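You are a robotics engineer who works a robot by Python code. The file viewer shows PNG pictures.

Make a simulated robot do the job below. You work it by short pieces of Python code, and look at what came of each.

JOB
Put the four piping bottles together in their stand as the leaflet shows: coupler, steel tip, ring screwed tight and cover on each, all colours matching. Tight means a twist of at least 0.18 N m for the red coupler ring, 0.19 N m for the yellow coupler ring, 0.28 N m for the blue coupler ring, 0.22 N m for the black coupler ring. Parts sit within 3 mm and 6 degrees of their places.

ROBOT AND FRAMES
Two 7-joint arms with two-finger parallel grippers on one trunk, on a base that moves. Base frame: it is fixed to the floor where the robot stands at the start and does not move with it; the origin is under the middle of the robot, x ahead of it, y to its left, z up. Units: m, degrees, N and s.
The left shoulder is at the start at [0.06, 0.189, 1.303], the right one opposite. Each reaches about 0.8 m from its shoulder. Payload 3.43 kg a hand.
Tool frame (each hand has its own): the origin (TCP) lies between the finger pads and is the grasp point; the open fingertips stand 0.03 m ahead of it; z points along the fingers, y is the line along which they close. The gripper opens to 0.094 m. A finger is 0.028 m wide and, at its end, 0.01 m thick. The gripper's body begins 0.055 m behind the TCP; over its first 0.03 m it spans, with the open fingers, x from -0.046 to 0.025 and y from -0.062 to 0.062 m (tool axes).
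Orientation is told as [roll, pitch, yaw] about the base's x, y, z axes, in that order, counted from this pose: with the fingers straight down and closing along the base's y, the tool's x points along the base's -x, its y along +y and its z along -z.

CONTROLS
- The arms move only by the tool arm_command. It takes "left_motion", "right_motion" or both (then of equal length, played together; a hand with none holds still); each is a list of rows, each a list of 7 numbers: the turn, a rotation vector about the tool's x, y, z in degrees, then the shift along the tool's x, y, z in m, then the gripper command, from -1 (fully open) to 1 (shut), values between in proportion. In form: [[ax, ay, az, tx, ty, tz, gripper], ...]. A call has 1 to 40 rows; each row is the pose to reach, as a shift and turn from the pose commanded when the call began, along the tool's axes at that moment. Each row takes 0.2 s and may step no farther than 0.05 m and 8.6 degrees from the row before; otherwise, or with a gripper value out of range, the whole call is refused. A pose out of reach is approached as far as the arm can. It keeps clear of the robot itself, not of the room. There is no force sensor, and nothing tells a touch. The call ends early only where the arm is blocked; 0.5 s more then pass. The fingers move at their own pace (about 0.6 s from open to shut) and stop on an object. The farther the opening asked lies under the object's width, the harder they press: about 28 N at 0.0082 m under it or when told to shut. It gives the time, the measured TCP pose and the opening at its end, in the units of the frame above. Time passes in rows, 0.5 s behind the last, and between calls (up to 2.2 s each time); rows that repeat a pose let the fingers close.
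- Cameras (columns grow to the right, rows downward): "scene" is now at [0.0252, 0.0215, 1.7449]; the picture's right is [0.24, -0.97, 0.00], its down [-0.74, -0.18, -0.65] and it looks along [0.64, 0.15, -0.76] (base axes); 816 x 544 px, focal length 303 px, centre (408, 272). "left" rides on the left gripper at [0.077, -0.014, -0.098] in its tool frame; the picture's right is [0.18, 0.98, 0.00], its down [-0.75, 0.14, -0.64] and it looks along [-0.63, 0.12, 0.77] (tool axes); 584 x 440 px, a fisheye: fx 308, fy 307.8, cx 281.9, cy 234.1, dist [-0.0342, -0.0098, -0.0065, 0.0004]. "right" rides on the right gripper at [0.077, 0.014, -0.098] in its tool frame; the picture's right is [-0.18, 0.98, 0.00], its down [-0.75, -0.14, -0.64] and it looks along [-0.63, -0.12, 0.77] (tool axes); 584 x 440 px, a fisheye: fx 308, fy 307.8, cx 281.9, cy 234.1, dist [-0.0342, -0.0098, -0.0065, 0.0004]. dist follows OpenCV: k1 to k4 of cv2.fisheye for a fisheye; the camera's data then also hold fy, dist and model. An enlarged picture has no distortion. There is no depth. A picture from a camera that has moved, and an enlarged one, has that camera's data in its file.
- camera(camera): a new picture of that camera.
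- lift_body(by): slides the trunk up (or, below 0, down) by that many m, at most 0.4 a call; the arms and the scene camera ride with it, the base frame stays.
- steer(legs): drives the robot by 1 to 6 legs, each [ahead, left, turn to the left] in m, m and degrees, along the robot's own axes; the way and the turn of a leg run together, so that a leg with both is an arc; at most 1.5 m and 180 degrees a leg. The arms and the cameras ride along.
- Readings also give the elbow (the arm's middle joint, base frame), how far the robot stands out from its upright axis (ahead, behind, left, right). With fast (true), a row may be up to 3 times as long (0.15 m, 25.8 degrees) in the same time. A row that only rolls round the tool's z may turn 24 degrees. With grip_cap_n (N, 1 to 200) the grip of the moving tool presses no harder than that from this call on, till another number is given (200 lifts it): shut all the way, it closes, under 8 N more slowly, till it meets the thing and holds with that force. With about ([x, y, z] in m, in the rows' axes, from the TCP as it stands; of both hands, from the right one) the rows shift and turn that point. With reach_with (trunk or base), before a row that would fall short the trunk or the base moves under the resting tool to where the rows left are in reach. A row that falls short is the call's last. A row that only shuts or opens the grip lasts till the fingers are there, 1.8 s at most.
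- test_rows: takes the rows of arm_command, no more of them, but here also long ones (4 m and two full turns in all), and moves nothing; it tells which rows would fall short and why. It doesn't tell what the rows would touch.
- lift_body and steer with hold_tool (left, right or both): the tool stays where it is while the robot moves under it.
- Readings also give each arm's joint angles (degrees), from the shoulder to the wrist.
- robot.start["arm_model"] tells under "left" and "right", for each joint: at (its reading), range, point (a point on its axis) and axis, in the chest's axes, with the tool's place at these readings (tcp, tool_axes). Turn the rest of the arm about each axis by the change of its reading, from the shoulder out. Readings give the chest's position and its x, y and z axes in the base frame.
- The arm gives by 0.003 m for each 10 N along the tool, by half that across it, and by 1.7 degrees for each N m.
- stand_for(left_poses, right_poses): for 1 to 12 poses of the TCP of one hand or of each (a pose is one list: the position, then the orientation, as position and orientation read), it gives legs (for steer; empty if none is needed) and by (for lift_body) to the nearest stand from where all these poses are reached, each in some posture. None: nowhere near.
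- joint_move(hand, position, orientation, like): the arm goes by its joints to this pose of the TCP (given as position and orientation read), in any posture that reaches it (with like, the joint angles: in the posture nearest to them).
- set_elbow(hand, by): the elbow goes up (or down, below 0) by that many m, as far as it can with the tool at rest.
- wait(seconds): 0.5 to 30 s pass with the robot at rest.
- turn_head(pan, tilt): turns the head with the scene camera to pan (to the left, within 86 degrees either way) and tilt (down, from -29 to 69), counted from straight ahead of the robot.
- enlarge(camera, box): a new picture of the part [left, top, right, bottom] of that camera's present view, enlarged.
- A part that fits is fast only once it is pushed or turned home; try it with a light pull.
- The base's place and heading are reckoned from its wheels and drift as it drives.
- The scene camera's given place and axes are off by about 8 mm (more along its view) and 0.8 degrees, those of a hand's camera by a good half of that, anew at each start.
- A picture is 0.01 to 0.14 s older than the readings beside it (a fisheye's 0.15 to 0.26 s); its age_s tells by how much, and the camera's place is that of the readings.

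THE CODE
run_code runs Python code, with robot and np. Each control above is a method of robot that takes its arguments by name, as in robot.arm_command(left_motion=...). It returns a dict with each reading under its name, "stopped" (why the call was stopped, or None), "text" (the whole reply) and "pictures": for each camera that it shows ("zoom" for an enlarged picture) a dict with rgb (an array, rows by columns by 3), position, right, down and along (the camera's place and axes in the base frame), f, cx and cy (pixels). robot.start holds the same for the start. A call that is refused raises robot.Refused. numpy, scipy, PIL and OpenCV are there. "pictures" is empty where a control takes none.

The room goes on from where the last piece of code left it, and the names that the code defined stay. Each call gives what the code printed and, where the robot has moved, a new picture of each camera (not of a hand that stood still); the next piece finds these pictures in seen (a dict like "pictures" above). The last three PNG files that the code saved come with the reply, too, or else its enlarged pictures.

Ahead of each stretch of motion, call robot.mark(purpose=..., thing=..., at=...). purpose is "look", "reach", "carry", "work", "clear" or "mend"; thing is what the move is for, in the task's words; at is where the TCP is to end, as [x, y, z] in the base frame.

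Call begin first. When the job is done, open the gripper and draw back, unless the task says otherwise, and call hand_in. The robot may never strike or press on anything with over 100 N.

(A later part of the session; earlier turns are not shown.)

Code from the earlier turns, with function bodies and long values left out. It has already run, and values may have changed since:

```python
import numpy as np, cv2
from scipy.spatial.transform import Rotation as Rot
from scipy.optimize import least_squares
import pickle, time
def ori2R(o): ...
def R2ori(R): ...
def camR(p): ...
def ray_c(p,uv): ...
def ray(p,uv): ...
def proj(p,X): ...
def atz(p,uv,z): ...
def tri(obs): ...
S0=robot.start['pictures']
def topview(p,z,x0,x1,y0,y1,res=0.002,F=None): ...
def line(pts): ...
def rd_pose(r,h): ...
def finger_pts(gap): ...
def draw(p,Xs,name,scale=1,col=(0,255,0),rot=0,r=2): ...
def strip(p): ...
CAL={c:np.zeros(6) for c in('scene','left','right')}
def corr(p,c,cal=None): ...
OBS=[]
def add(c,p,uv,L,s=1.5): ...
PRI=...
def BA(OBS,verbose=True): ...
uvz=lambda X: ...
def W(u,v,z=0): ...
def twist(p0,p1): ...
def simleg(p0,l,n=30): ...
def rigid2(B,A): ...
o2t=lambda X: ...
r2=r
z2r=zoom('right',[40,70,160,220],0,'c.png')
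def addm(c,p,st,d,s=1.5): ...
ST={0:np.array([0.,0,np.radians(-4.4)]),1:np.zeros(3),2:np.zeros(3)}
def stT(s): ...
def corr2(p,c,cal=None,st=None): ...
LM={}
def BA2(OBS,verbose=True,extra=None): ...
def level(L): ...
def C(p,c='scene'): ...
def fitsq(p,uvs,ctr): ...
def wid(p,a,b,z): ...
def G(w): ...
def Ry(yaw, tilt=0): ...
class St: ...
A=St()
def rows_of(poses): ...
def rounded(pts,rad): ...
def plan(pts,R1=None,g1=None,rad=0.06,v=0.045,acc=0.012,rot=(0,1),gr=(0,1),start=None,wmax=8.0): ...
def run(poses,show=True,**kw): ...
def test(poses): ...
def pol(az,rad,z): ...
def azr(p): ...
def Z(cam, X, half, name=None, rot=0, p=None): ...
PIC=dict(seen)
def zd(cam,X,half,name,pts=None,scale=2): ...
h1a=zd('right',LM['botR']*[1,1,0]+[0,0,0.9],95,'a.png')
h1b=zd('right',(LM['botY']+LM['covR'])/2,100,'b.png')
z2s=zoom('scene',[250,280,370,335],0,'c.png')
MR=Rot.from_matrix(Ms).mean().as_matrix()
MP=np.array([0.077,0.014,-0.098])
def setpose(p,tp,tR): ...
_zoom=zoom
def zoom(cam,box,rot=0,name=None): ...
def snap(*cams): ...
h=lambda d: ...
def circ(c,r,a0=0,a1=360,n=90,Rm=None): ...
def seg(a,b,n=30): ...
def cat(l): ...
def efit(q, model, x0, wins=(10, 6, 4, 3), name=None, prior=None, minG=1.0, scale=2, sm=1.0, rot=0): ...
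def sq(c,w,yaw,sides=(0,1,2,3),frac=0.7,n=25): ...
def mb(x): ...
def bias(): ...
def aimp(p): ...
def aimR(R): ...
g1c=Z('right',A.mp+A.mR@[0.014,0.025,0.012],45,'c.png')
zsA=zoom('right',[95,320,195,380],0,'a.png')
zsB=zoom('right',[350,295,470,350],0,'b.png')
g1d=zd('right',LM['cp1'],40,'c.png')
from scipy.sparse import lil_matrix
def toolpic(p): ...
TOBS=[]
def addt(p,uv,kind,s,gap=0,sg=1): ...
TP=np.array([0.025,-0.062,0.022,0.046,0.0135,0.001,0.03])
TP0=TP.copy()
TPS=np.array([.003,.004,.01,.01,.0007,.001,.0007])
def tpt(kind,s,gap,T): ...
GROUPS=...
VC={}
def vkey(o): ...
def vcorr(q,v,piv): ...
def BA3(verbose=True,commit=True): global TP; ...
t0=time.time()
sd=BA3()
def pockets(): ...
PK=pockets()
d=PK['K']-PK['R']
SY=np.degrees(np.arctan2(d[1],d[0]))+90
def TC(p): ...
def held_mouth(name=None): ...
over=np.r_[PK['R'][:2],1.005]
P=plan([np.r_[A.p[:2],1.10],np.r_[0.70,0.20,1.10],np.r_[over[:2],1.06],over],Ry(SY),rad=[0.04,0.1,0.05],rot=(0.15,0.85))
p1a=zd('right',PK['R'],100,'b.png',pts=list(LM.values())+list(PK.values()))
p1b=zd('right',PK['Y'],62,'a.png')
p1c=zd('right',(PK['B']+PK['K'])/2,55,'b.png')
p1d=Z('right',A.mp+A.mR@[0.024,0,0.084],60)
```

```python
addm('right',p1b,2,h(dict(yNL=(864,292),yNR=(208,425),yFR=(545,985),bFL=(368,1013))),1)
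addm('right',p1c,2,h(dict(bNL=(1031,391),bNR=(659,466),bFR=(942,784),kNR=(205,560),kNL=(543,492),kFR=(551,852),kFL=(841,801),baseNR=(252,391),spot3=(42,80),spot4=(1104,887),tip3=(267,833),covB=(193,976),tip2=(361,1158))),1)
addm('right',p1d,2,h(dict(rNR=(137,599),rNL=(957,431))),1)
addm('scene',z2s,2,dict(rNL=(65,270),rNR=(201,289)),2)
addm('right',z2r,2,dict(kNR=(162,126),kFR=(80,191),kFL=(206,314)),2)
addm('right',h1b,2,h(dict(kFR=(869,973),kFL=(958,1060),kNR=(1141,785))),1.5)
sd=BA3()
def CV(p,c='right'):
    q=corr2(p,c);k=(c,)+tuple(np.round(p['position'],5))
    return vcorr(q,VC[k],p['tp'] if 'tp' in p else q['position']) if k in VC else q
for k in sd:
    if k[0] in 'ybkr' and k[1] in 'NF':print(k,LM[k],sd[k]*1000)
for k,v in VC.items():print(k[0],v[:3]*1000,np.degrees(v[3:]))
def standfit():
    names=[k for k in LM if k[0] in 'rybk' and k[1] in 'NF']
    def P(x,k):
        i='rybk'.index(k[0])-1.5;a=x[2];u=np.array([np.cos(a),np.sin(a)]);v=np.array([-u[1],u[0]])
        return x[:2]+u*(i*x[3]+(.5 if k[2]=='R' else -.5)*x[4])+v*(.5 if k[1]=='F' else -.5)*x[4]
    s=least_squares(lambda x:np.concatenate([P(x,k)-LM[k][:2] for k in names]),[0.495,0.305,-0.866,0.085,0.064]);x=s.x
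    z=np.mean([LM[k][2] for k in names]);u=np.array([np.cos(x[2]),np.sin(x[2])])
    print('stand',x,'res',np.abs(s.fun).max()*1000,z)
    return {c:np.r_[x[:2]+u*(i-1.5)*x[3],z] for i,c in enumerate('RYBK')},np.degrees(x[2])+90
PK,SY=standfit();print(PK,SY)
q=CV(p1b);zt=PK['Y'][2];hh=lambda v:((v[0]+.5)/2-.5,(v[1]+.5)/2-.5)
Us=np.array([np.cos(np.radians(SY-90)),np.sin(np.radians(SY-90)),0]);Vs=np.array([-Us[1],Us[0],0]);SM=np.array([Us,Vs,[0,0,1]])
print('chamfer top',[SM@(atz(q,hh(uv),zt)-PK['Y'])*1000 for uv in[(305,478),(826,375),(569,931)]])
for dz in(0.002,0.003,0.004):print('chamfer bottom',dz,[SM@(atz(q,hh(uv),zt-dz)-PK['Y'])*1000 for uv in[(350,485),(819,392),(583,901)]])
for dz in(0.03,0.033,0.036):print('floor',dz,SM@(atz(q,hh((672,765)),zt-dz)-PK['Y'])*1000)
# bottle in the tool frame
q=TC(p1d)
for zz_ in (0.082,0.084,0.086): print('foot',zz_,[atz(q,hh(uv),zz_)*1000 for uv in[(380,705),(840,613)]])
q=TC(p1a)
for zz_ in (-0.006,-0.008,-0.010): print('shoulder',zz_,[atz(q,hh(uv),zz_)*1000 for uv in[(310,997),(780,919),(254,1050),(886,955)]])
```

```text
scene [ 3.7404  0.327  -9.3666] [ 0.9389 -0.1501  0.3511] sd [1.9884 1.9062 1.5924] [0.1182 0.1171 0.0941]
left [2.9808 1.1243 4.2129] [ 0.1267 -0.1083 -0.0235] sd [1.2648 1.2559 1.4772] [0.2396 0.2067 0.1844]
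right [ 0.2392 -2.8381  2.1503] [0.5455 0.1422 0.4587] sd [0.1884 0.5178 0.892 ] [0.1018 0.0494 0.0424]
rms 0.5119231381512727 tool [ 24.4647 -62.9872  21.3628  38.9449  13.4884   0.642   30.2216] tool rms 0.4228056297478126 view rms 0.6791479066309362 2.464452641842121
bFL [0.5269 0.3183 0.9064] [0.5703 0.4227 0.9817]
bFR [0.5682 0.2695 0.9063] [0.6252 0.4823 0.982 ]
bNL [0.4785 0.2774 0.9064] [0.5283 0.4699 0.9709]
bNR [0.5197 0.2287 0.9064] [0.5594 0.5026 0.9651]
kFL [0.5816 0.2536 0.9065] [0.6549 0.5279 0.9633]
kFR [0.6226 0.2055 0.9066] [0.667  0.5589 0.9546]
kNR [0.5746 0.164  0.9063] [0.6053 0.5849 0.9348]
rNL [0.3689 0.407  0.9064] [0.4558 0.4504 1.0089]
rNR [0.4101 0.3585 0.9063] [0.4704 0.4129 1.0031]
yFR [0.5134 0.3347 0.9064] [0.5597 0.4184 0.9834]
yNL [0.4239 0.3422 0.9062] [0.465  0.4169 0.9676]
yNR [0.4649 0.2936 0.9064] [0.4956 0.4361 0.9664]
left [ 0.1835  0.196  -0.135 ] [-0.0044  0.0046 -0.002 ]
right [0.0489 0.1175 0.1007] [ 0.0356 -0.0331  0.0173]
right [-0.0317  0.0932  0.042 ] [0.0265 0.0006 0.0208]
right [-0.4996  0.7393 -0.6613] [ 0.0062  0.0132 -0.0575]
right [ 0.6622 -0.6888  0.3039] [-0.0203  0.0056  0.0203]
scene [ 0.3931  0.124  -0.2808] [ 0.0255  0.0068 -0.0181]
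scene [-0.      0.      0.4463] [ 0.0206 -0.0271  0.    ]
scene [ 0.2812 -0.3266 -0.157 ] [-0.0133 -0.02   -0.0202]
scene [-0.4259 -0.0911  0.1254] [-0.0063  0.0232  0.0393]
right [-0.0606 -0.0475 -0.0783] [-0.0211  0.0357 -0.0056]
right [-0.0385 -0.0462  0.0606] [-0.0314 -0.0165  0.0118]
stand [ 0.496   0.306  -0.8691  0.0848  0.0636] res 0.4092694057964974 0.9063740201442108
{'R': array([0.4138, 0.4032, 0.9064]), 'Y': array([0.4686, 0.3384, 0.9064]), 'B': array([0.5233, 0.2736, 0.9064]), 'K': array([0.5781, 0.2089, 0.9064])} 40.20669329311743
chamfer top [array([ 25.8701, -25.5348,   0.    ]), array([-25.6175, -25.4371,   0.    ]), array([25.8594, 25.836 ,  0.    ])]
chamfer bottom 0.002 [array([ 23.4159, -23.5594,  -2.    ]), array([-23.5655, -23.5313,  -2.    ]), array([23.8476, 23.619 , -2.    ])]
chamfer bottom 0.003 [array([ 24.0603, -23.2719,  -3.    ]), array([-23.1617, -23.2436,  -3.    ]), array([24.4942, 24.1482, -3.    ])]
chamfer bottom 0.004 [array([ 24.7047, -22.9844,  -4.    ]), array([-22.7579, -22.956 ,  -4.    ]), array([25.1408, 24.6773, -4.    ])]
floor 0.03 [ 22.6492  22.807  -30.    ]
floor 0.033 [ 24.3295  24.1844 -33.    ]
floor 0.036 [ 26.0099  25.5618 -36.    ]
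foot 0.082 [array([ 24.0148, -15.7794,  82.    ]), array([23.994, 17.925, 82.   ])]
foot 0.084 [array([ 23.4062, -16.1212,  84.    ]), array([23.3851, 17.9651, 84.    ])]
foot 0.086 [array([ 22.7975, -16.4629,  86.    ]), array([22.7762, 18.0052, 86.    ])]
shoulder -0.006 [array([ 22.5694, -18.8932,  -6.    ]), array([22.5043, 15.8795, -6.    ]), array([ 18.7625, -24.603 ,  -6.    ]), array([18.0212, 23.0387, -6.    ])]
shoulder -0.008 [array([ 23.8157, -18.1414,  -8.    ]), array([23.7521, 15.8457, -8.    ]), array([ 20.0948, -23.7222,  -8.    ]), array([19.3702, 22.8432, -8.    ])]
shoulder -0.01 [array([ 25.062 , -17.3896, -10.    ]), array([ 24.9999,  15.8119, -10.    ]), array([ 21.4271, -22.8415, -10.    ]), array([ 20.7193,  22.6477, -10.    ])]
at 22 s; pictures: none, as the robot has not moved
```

```python
def bottle_model(x,cam,w=0.046,rho=0.004,H=0.109,sh=0.0165):
    # tool frame; x: mouth x,y,z, tilt about x, tilt about y, w, rho
    Rm=Rot.from_rotvec([x[3],x[4],0]).as_matrix();o=np.array(x[:3]);w=x[5];rho=x[6];H=x[7];sh=x[8]
    c=Rm.T@(cam-o);l=[]
    l.append(seg([w/2,-0.016,H],[w/2,0.016,H],25));l.append(seg([w/2,-0.016,sh],[w/2,0.016,sh],25))
    for s in(1,-1):
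        cc=np.array([w/2-rho,s*(w/2-rho)]);d=c[:2]-cc;D=np.linalg.norm(d);a=np.arctan2(d[1],d[0])+s*np.arccos(rho/D)
        pt=cc+rho*np.array([np.cos(a),np.sin(a)]);l.append(seg([*pt,0.062],[*pt,H-0.003],25))
    l.append(circ([0,0,0],x[9],n=60))
    P,T=cat(l);return P@Rm.T+o,T@Rm.T
def fit_bottle(x0,name=None,sig=None):
    z=Z('right',A.mp+A.mR@[0.02,0,0.02],105);q=TC(z);x0=np.array(x0)
    sig=np.array([.003,.003,.002,.03,.03,.001,.001,.001,.001,.0005]) if sig is None else sig
    return efit(q,lambda x:bottle_model(x,q['position']),x0,wins=(6,4,3,2),name=name,prior=lambda x:(x-x0)/sig)
x,s=fit_bottle([0.0003,-0.0009,-0.0253,-0.015,0,0.046,0.004,0.109,0.0165,0.0113],'a.png');print(x*1000,s)
def foot(x): return x[:3]+Rot.from_rotvec([x[3],x[4],0]).apply([0,0,x[7]])
print(foot(x)*1000);XB=x
```

```text
[  0.8156  -0.629  -24.5592 -10.8727  -4.76    46.1695   3.895  108.9894  15.9613  10.6066] 0.7875
[ 0.2968  0.556  84.4225]
at 22 s; pictures: a.png
```

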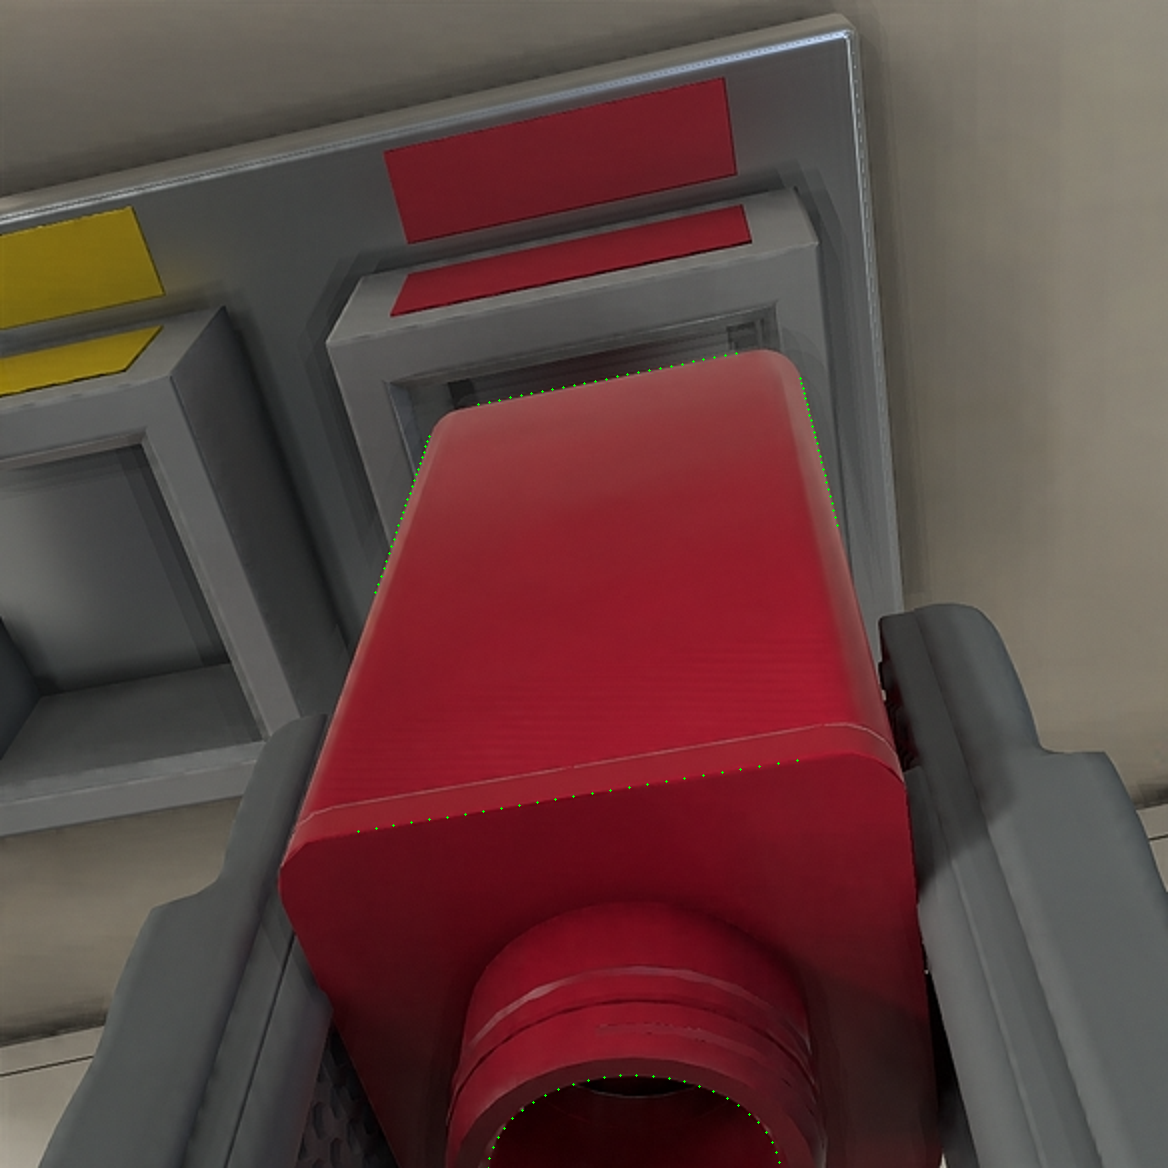

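```python
rc=robot.camera(camera='right');print(rc.keys(),rc['text'])
bias();ft=foot(XB);Rt=Ry(SY)
def tcp_for(pt,off,Rt): return np.array(pt)-Rt@off
t1=tcp_for(PK['R']+[0,0,0.002],ft,Rt)
r=run(plan([aimp(t1)],aimR(Rt),acc=0.005,v=0.01))
print('foot-pocket',SM@(A.mp+A.mR@ft-PK['R'])*1000)
def pocket_pts(c,w=0.0636): return [PK[c]+Us*w/2*i+Vs*w/2*j for i in(-1,1) for j in(-1,1)]
snap();z=Z('right',A.mp+A.mR@[0.024,0,0.084],60);draw(C(z,'right'),pocket_pts('R')+pocket_pts('R',0.0515),'a.png',2)
```

```text
dict_keys(['stopped', 'text', 'taken', 'pictures']) taken
t 22.9 cmd [0.4169 0.4013 0.9926] err mm [ 1.1011  0.7094 -0.7965] rot [ 0.13 -0.15  0.3 ] gap 0.0499 J [14.5, 56.3, 17.3, 73.2, -0.1, 33.0, 62.2] stop None
foot-pocket [3.0253 2.2768 1.0031]
at 23 s; pictures: scene, right, a.png
```

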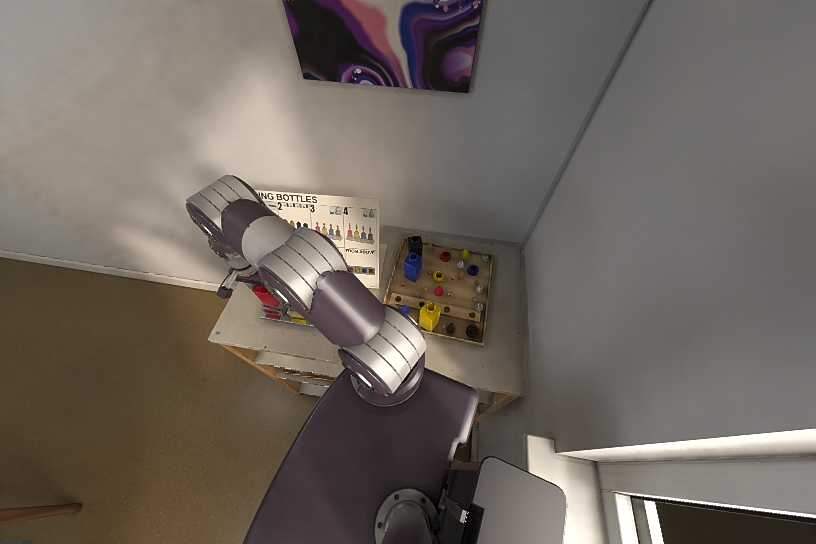

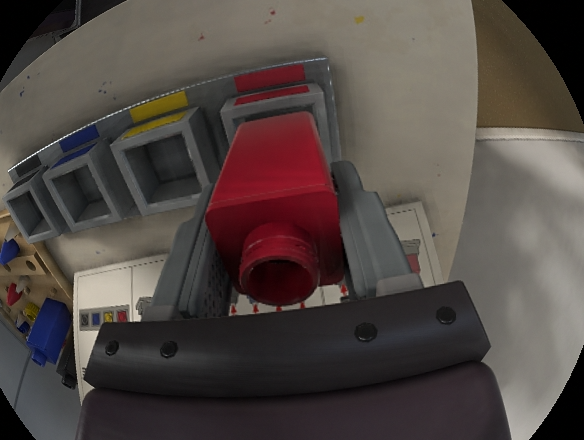

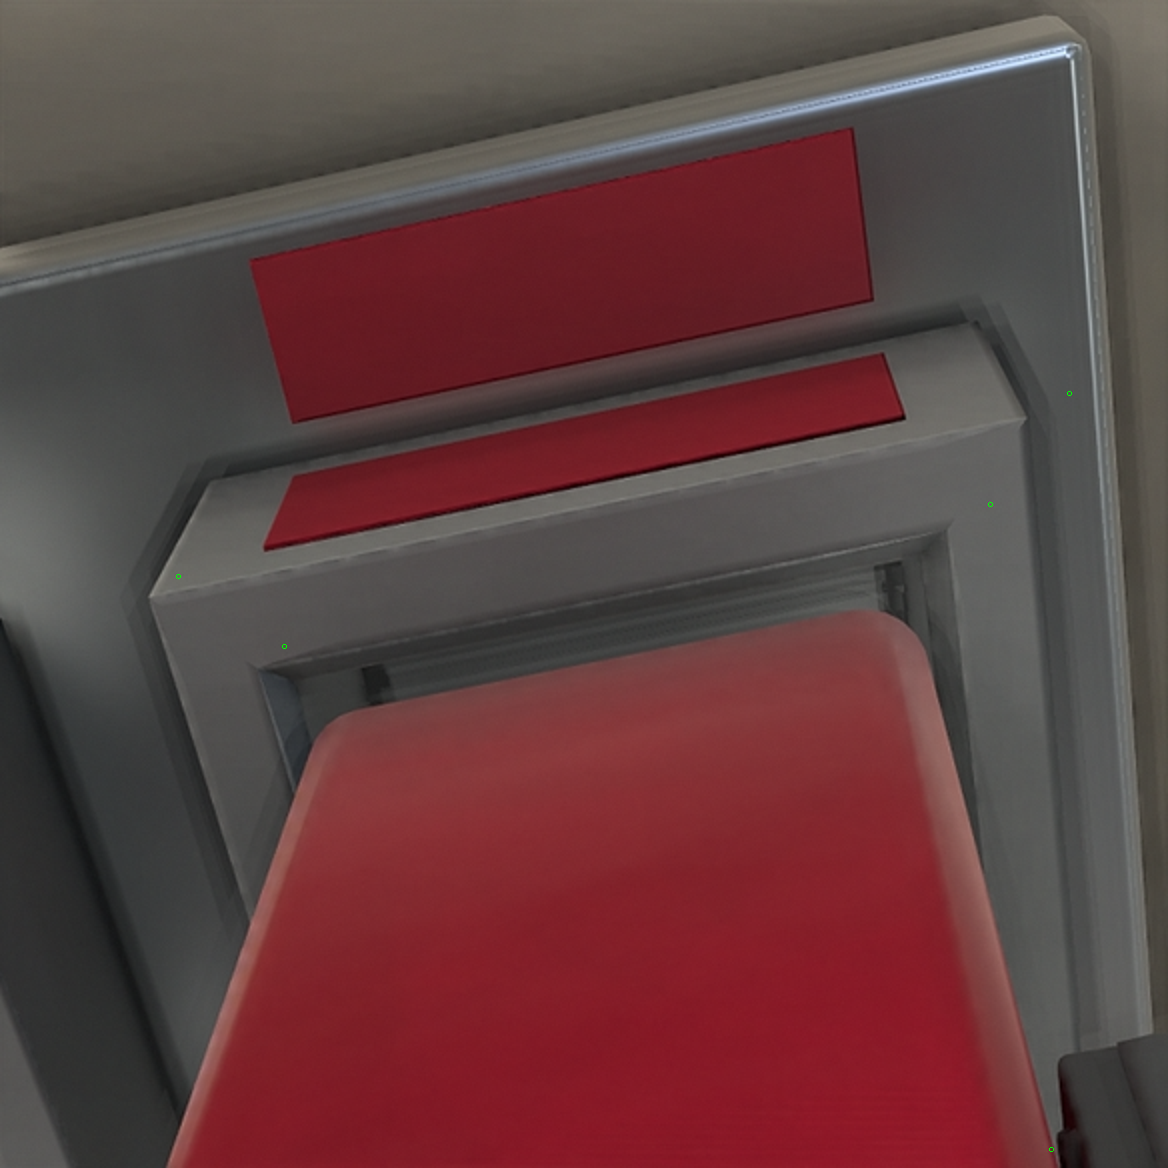

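```python
def tcp_from_cam(p):
    Rc=camR(p);U_,_,Vt=np.linalg.svd(Rc);Rt_=U_@Vt@MR.T;return p['position']-Rt_@MP,Rt_
print('cmd',A.p,R2ori(A.R));print('end of call',A.mp,R2ori(A.mR),A.r['chest position'],A.r['robot x, y, heading'])
a,b=tcp_from_cam(seen['right']);print('seen',a,R2ori(b))
for i in range(2):
    a,b=tcp_from_cam(robot.camera(camera='right')['pictures']['right']);print('cam',a,R2ori(b))
r=robot.wait(seconds=0.5);print(r['text'])
a,b=tcp_from_cam(robot.camera(camera='right')['pictures']['right']);print('cam',a,R2ori(b))
```

```text
cmd [0.4169 0.4013 0.9926] [-0.0003  0.1    40.0963]
end of call [0.418  0.402  0.9918] [ 0.  -0.1 40.4] [0.3804, -0.1976, 1.3072] [0.3797, -0.2016, 117.0]
seen [0.4195 0.4012 0.9924] [-0.0408 -0.0128 40.4292]
cam [0.4195 0.4012 0.9924] [-0.0408 -0.0128 40.4292]
cam [0.4195 0.4012 0.9924] [-0.0408 -0.0128 40.4292]
clock: 23.4
left_position: [-0.138, 0.0927, 1.1098]
left_orientation: [0.0, 0.2, 117.1]
left_finger_gap: 0.0941
left_joint angles: [17.9, 43.2, 7.2, 88.7, 0.1, 40.9, -17.9]
left_elbow: [0.0065, -0.0531, 1.4993]
right_position: [0.4177, 0.4024, 0.9918]
right_orientation: [0.0, -0.1, 40.4]
right_finger_gap: 0.0499
right_joint angles: [14.5, 56.3, 17.2, 73.2, -0.1, 33.1, 62.2]
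right_elbow: [0.4564, 0.2236, 1.4065]
trunk travel left (down, up): [-0.88, 0.11]
robot x, y, heading: [0.3797, -0.2016, 117.0]
stands out: [0.572, 0.256, 0.391, 0.356]
chest position: [0.3804, -0.1976, 1.3072]
chest axes: [[-0.4558, 0.8901, -0.0025], [-0.8901, -0.4558, 0.0], [-0.0011, 0.0022, 1.0]]
head pan, tilt: [-66.9, 58.0]
cam [0.4192 0.4016 0.9925] [-0.0365 -0.0216 40.4399]
at 23 s; pictures: scene
```

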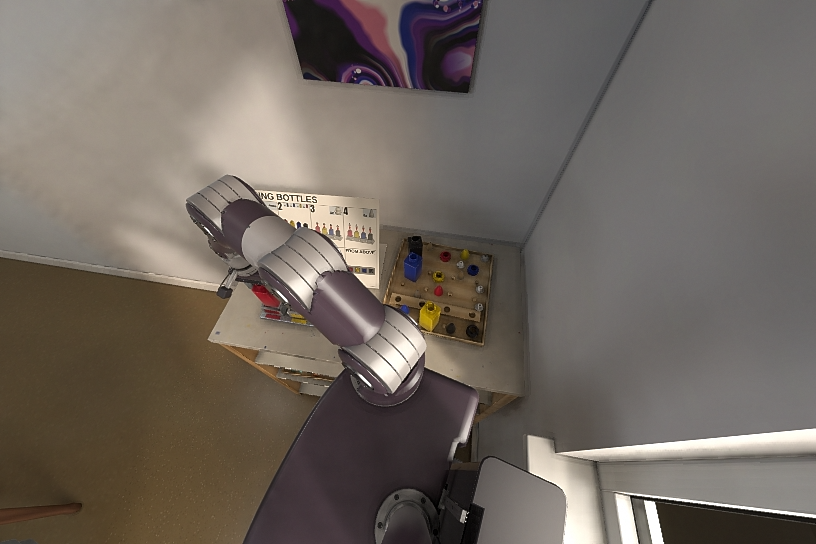

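```python
q=TC(z);zt_=A.p[2]-PK['R'][2]
a=atz(q,hh((151,597)),zt_);b=atz(q,hh((1025,419)),zt_);print(a*1000,b*1000,np.linalg.norm(a-b)*1000)
d=(b-a)/np.linalg.norm(b-a);c=(a+b)/2-np.array([d[1],-d[0],0])*0.0318
print('pocket in tool',c*1000,'yaw err',np.degrees(np.arctan2(d[0],d[1])),'foot',ft*1000)
print('true tcp by picture',PK['R']-A.R@c,'cmd',A.p)
AM=robot.start['arm_model']['right']
def FK(r):
    qd=np.array(r['right_joint angles'])-AM['at'];p=np.array(AM['tcp']);Rm=np.array(AM['tool_axes']).T
    for i in range(6,-1,-1):
        Rj=Rot.from_rotvec(np.array(AM['axis'][i])/np.linalg.norm(AM['axis'][i])*np.radians(qd[i])).as_matrix();o=np.array(AM['point'][i]);p=o+Rj@(p-o);Rm=Rj@Rm
    Cx=np.array(r['chest axes']).T
    return np.array(r['chest position'])+Cx@p,Cx@Rm
for p,R_,g,rr,_ in A.log:
    f=FK(rr);print('FK-cmd',(f[0]-p)*1000,'read-cmd',(np.array(rr['right_position'])-p)*1000,Rot.from_matrix(f[1]@R_.T).as_rotvec(degrees=True).round(2),Rot.from_matrix(ori2R(rr['right_orientation'])@R_.T).as_rotvec(degrees=True).round(2))
```

```text
[ 33.3036 -30.6977  86.2225] [33.046  32.4497 86.2225] 63.1479967531738
pocket in tool [ 1.375   0.7463 86.2225] yaw err -0.23372252094758877 foot [ 0.2968  0.556  84.4225]
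true tcp by picture [0.4155 0.4036 0.9926] cmd [0.4169 0.4013 0.9926]
FK-cmd [0.2708 0.7375 1.0729] read-cmd [-0.028   0.0811  1.    ] [ 0.17 -0.04  0.04] [ 0.27 -0.24 -0.  ]
FK-cmd [0.1124 1.1679 1.6176] read-cmd [-0.428   2.0811 -0.1   ] [-0.19  0.25 -0.13] [-0.18  0.13 -0.31]
FK-cmd [2.3762 0.7105 2.0209] read-cmd [-2.4793  1.6436  0.2   ] [0.15 0.01 0.11] [ 0.06 -0.08  0.11]
FK-cmd [ 3.1832 -0.4871  1.7013] read-cmd [ 1.1011  0.7094 -0.7965] [ 0.21 -0.07  0.41] [ 0.13 -0.15  0.3 ]
at 23 s; pictures: none, as the robot has not moved
```

```python
def setpose_cmd(p): return setpose(p,A.p.copy(),A.mR)
def zoom(cam,box,rot=0,name=None):
    p=_zoom(cam,box,rot,name)
    if cam=='right': setpose_cmd(p)
    return p
def snap(*cams):
    for c in cams or('right',):
        PIC[c]=robot.camera(camera=c)['pictures'][c]
        if c=='right': setpose_cmd(PIC[c])
def TZ(pt,half,name=None):  # enlarge round a point given in the tool frame
    uv=proj(TC(PIC['right']),pt)[0]
    return zoom('right',[int(round(x)) for x in(max(0,uv[0]-half),max(0,uv[1]-half),min(584,uv[0]+half),min(440,uv[1]+half))],0,name)
dxy=A.R@np.r_[(c-ft)[:2],0];p0=A.p+dxy
P=plan([p0+[0,0,-0.001],p0+[0,0,-0.0018-0.0323-0.004]],v=0.008,acc=0.003,rad=0.002)
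r=run(P);snap()
z=TZ([0.02,0,0.03],105);draw(C(z,'right'),pocket_pts('R')+pocket_pts('Y'),'a.png',2)
x,s=fit_bottle(XB);print(x*1000,s)
```

```text
t 25.1 cmd [0.416  0.4007 0.9545] err mm [0.1485 0.6582 3.5016] rot [ 0.21 -0.09  0.  ] gap 0.0499 J [14.5, 61.9, 17.5, 69.2, 0.2, 31.2, 62.3] stop None
[  0.6415  -0.6699 -24.3293 -10.8761 -10.8756  46.4643   3.6911 108.8735  15.8355  10.5531] 0.71875
at 25 s; pictures: scene, right, a.png
```

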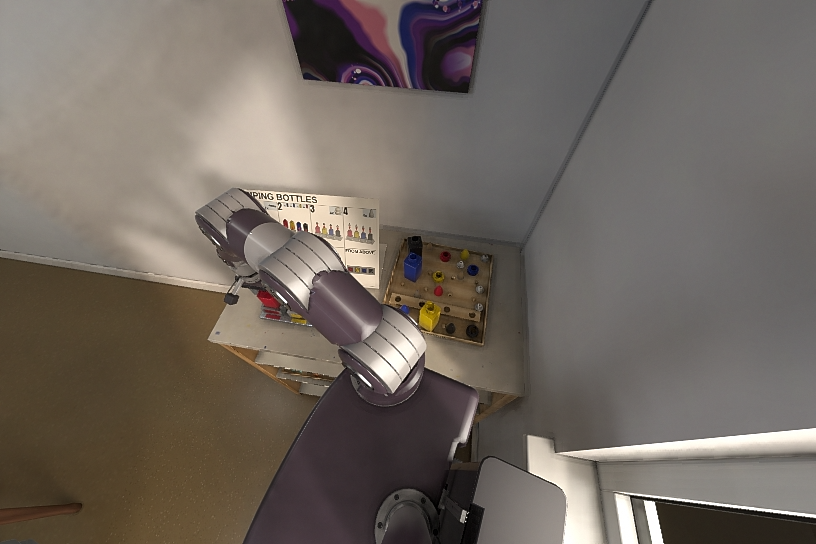

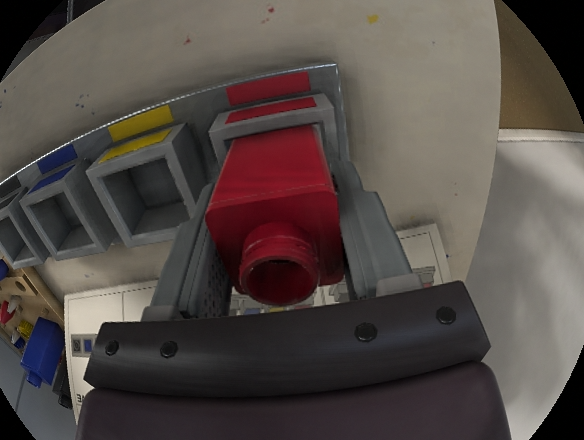

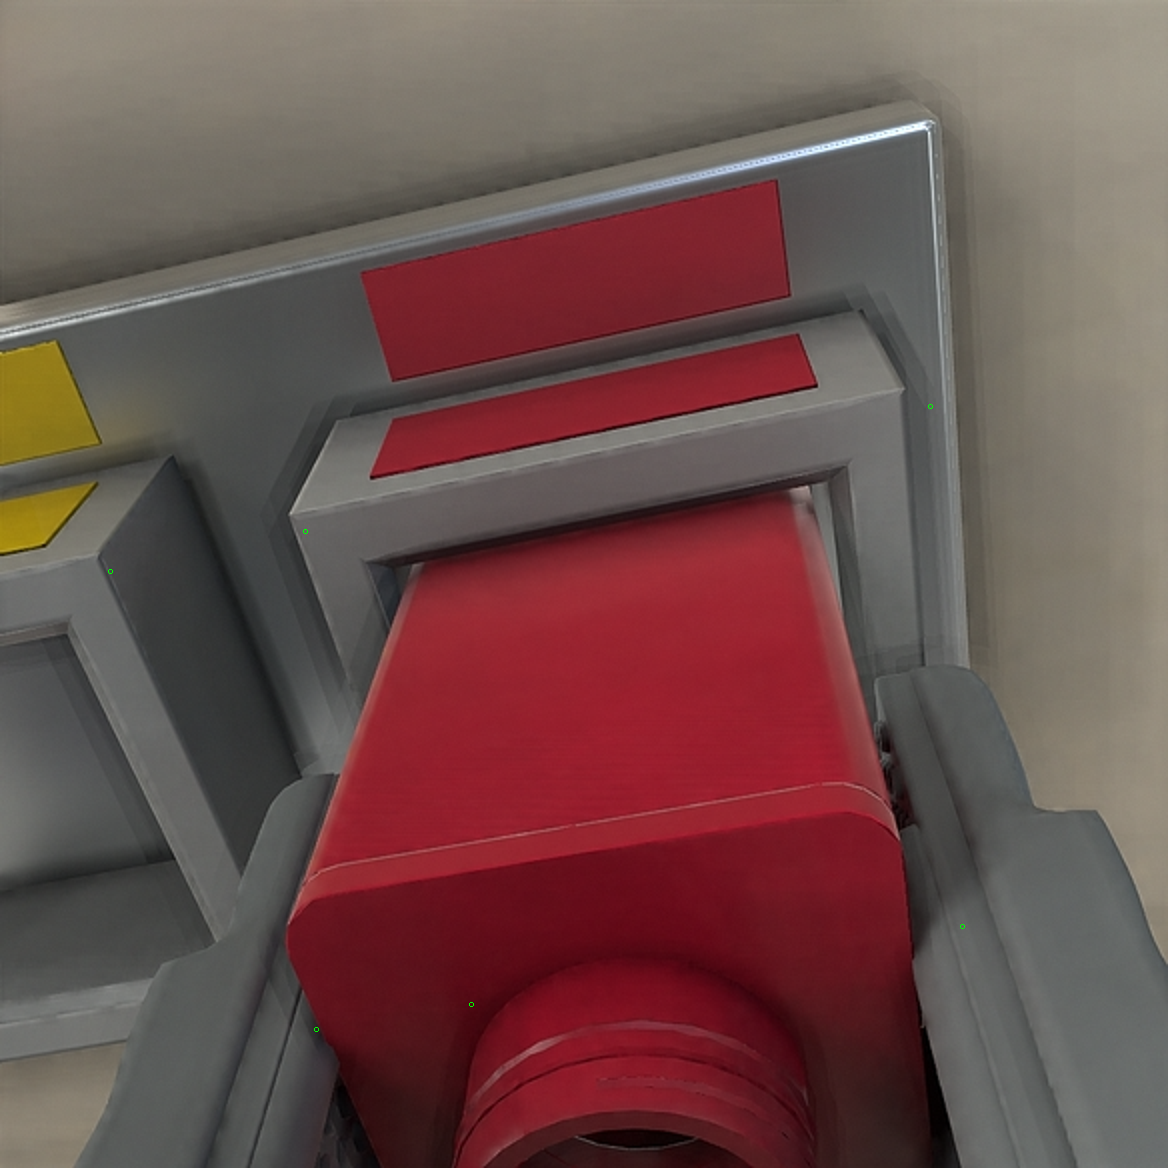

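```python
q=TC(z)
for zt_ in(0.050,0.052,0.054):
    a=atz(q,hh((291,515)),zt_);b=atz(q,hh((903,389)),zt_);print(zt_,np.linalg.norm(a-b)*1000,(a+b)/2*1000)
for o in OBS:
    if o[0]=='right':
        for p,R_,g,rr,_ in A.log[:3]:
            if np.allclose(o[1]['tp'],rr['right_position']): setpose(o[1],p.copy(),o[1]['tR'])
import inspect
src=None
VS_R=np.r_[[.0005]*3,np.radians([.1]*3)]
BA3.__code__=BA3.__code__.replace(co_consts=tuple(0.0005 if (isinstance(c_,float) and c_==0.0003) else 0.1 if (isinstance(c_,float) and c_==0.06) else c_ for c_ in BA3.__code__.co_consts))
def patch(co):
    return co.replace(co_consts=tuple(patch(c_) if hasattr(c_,'co_consts') else 0.0005 if (isinstance(c_,float) and c_==0.0003) else 0.1 if (isinstance(c_,float) and c_==0.06) else c_ for c_ in co.co_consts))
BA3.__code__=patch(BA3.__code__)
VC.clear();sd=BA3();PK,SY=standfit();print(PK,SY)
for k,v in VC.items():print(k[0],v[:3]*1000,np.degrees(v[3:]))
for k in('botY','botB','botK','botR'):print(k,LM[k])
```

```text
0.05 62.82321173143565 [33.3716  1.2234 50.    ]
0.052 63.692559669333434 [32.7576  1.0413 52.    ]
0.054 64.5619076072312 [32.1437  0.8592 54.    ]
Traceback (most recent call last):
  File "code41", line 8, in <module>
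    if np.allclose(o[1]['tp'],rr['right_position']): setpose(o[1],p.copy(),o[1]['tR'])
                   ~~~~^^^^^^
KeyError: 'tp'
at 25 s; pictures: none, as the robot has not moved
```

```python
for o in OBS:
    if o[0]=='right':
        if 'tp' not in o[1]: setpose(o[1],*rd_pose(r2,'right'))
        for p,R_,g,rr,_ in A.log[:3]:
            if np.allclose(o[1]['tp'],rr['right_position']): setpose(o[1],p.copy(),o[1]['tR'])
def patch(co):
    return co.replace(co_consts=tuple(patch(c_) if hasattr(c_,'co_consts') else 0.0005 if (isinstance(c_,float) and c_==0.0003) else 0.1 if (isinstance(c_,float) and c_==0.06) else c_ for c_ in co.co_consts))
BA3.__code__=patch(BA3.__code__)
VC.clear();sd=BA3();PK,SY=standfit();print(PK,SY)
for k,v in VC.items():print(k[0],v[:3]*1000,np.degrees(v[3:]))
for k in('botY','botB','botK','botR'):print(k,LM[k])
```

```text
scene [ 3.8167 -0.5127 -8.7269] [ 0.8486 -0.0853  0.4035] sd [2.0547 1.9291 1.7373] [0.1206 0.1223 0.0991]
left [3.2126 1.4214 3.8715] [ 0.2444 -0.202  -0.0096] sd [1.276  1.2711 1.5016] [0.2514 0.2161 0.1894]
right [ 0.5287 -2.3616  1.2875] [0.693  0.0384 0.4917] sd [0.2236 0.5372 1.0034] [0.1147 0.0679 0.0552]
rms 0.48434540944737564 tool [ 23.9988 -63.3963  21.656   39.4745  13.5507   0.8878  30.2204] tool rms 0.40628950350368 view rms 0.3509556210140116 0.9292386743999507
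stand [ 0.4974  0.304  -0.8704  0.0848  0.0635] res 0.3803136394243678 0.9071336149737622
{'R': array([0.4154, 0.4013, 0.9071]), 'Y': array([0.47  , 0.3364, 0.9071]), 'B': array([0.5247, 0.2716, 0.9071]), 'K': array([0.5793, 0.2068, 0.9071])} 40.127603620453804
left [ 0.1863  0.2083 -0.1118] [-0.0072  0.0086 -0.0047]
right [0.1978 0.0639 0.0742] [ 0.0224 -0.0497 -0.0083]
right [0.0223 0.1613 0.076 ] [ 0.0475 -0.0272  0.031 ]
right [-0.2243  0.0556 -0.0798] [-0.0232 -0.0387  0.0067]
right [-0.4646  0.0767 -0.4471] [-0.0509  0.0492 -0.0597]
right [ 0.435  -0.0422  0.2112] [-0.007   0.0283  0.0112]
scene [ 0.266   0.5022 -0.096 ] [0.0585 0.0013 0.0066]
scene [0.     0.     0.3838] [ 0.0165 -0.0241  0.    ]
scene [ 0.4322 -0.3961 -0.2792] [-0.0278 -0.026  -0.0292]
scene [-0.2346 -0.2272  0.1228] [-0.0175  0.008   0.026 ]
botY [0.745  0.0487 0.9739]
botB [0.8219 0.2133 0.974 ]
botK [0.8739 0.2642 0.974 ]
botR [0.8961 0.0578 0.9739]
at 25 s; pictures: none, as the robot has not moved
```

```python
def release(w,up=0.003):
    return [(A.p+[0,0,up],A.R,G(w))]
def then(P): return (P[-1][0],P[-1][1],P[-1][2])
def grab_bottle(k,yaw,zhi=1.035,via=None):
    tgt=np.r_[LM[k][:2],0.9485]
    P=release(0.068)+[]
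    P+=[P[-1]]
    p=P[-1][0]
    robot.mark(purpose='clear',thing='bottle in the stand',at=[float(p[0]),float(p[1]),zhi])
    run(P,show=False)
    robot.mark(purpose='reach',thing={'botY':'yellow','botB':'blue','botK':'black'}[k]+' bottle',at=tgt.tolist())
    P=plan([np.r_[p[:2],zhi+0.02]]+(via or[])+[np.r_[tgt[:2],zhi+0.02],tgt],Ry(yaw),G(0.068),rad=0.035,rot=(0.2,0.75))
    P+=[(P[-1][0],P[-1][1],1.0)]
    t=test(P)
    if 'every row' not in t: print(t);return
    run(P);snap()
grab_bottle('botY',12.8)
x,s=fit_bottle(XB*[0,0,1,0,0,1,1,1,1,1],'a.png');print(x*1000,s,foot(x)*1000)
```

```text
t 30.5 cmd [0.745  0.0487 0.9485] err mm [0.9871 1.3362 1.    ] rot [-0.2  -0.04 -0.2 ] gap 0.0501 J [90.9, 35.5, 44.9, 107.7, 0.9, -8.1, 12.6] stop None
[  0.6747  -0.3027 -25.4894  -7.6467  -0.6394  46.0822   4.6667 109.0775  16.0447  11.0598] 0.7875000000000001 [ 0.605   0.5314 83.5849]
at 31 s; pictures: scene, right, a.png
```

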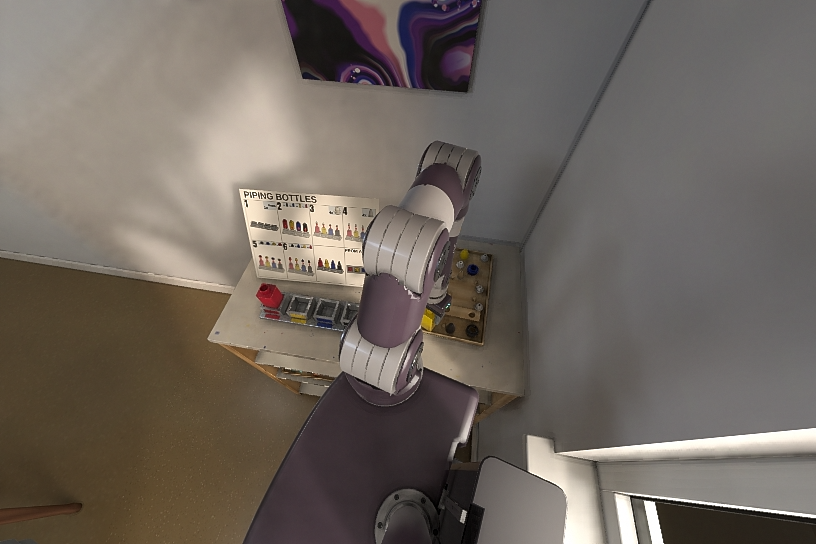

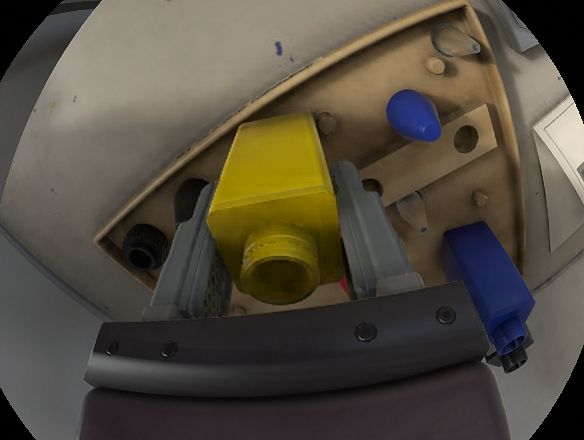

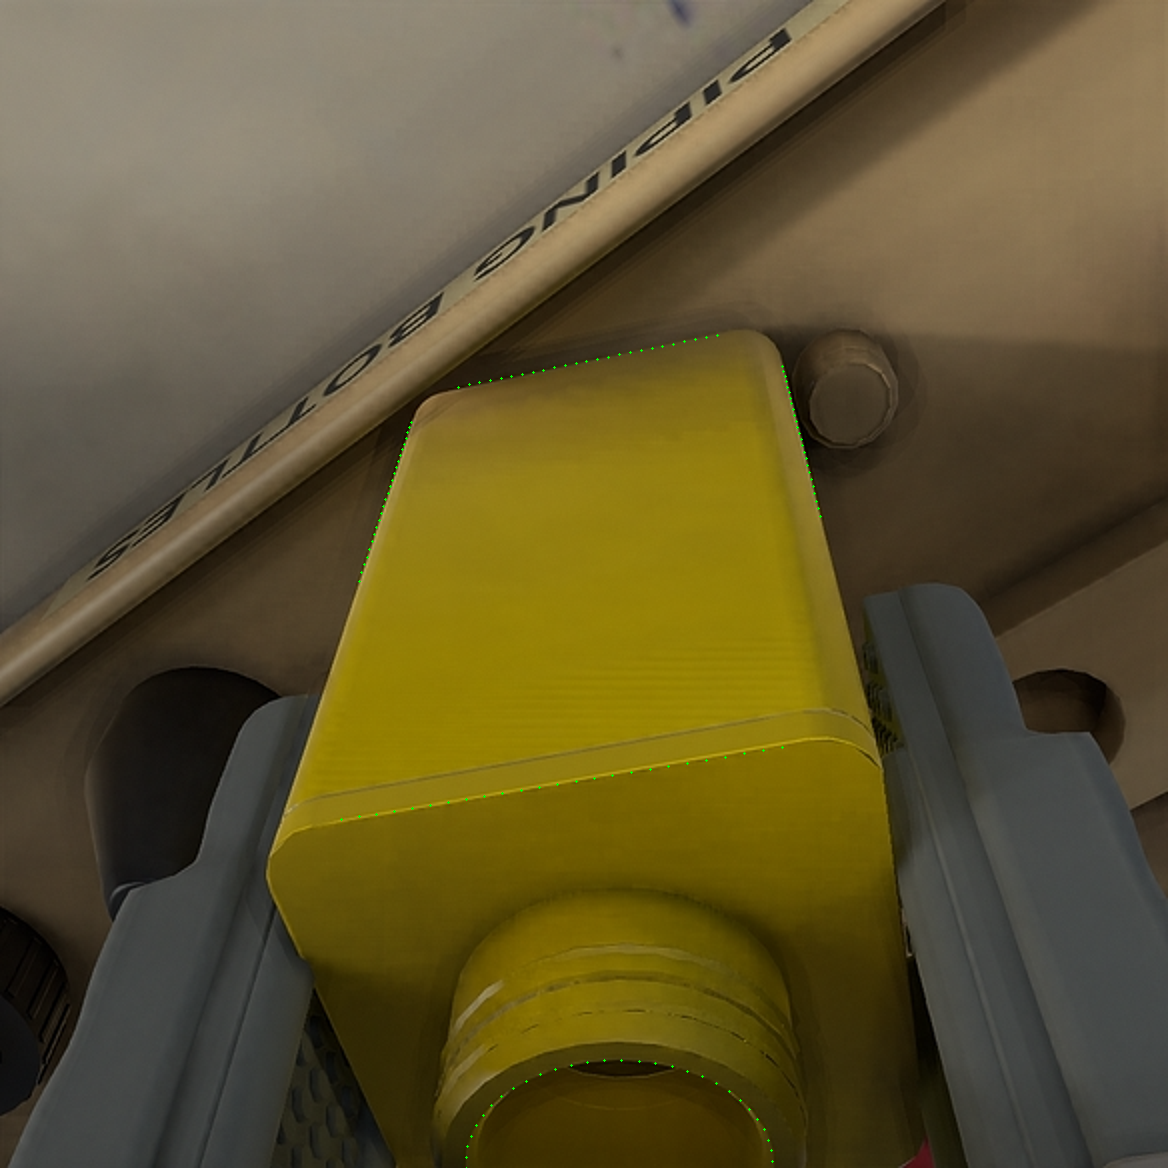

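```python
XY=x.copy()
g2a=zd('right',(LM['covB']+LM['tip3'])/2,70,'a.png')
g2b=zd('right',LM['ringK'],45,'b.png')
g2c=zd('right',(LM['tip2']+LM['botB'])/2,85,'c.png')
q=CV(p1d);print('label',[SM@(atz(q,hh(uv),0.8747)-PK['R'])*1000 for uv in[(232,280),(800,155),(821,317),(273,433)]])
def aty(q,uv,P0,n):
    o,d=ray(q,uv);return o+d*((P0-o)@n)/(d@n)
print('wall label',[SM@(aty(q,hh(uv),PK['R']-Vs*0.0321,Vs)-PK['R'])*1000 for uv in[(273,483),(831,368),(846,430),(243,553)]])
```

```text
label [array([ 21.2296, -47.2991, -32.4336]), array([-26.7583, -47.2672, -32.4336]), array([-26.7101, -35.3115, -32.4336]), array([ 21.2653, -35.3629, -32.4336])]
wall label [array([ 21.8881, -32.1   , -29.5694]), array([-26.8693, -32.1   , -28.7076]), array([-26.7679, -32.1   ,  -7.7165]), array([ 21.7106, -32.1   ,  -8.3216])]
at 31 s; pictures: a.png, b.png, c.png
```

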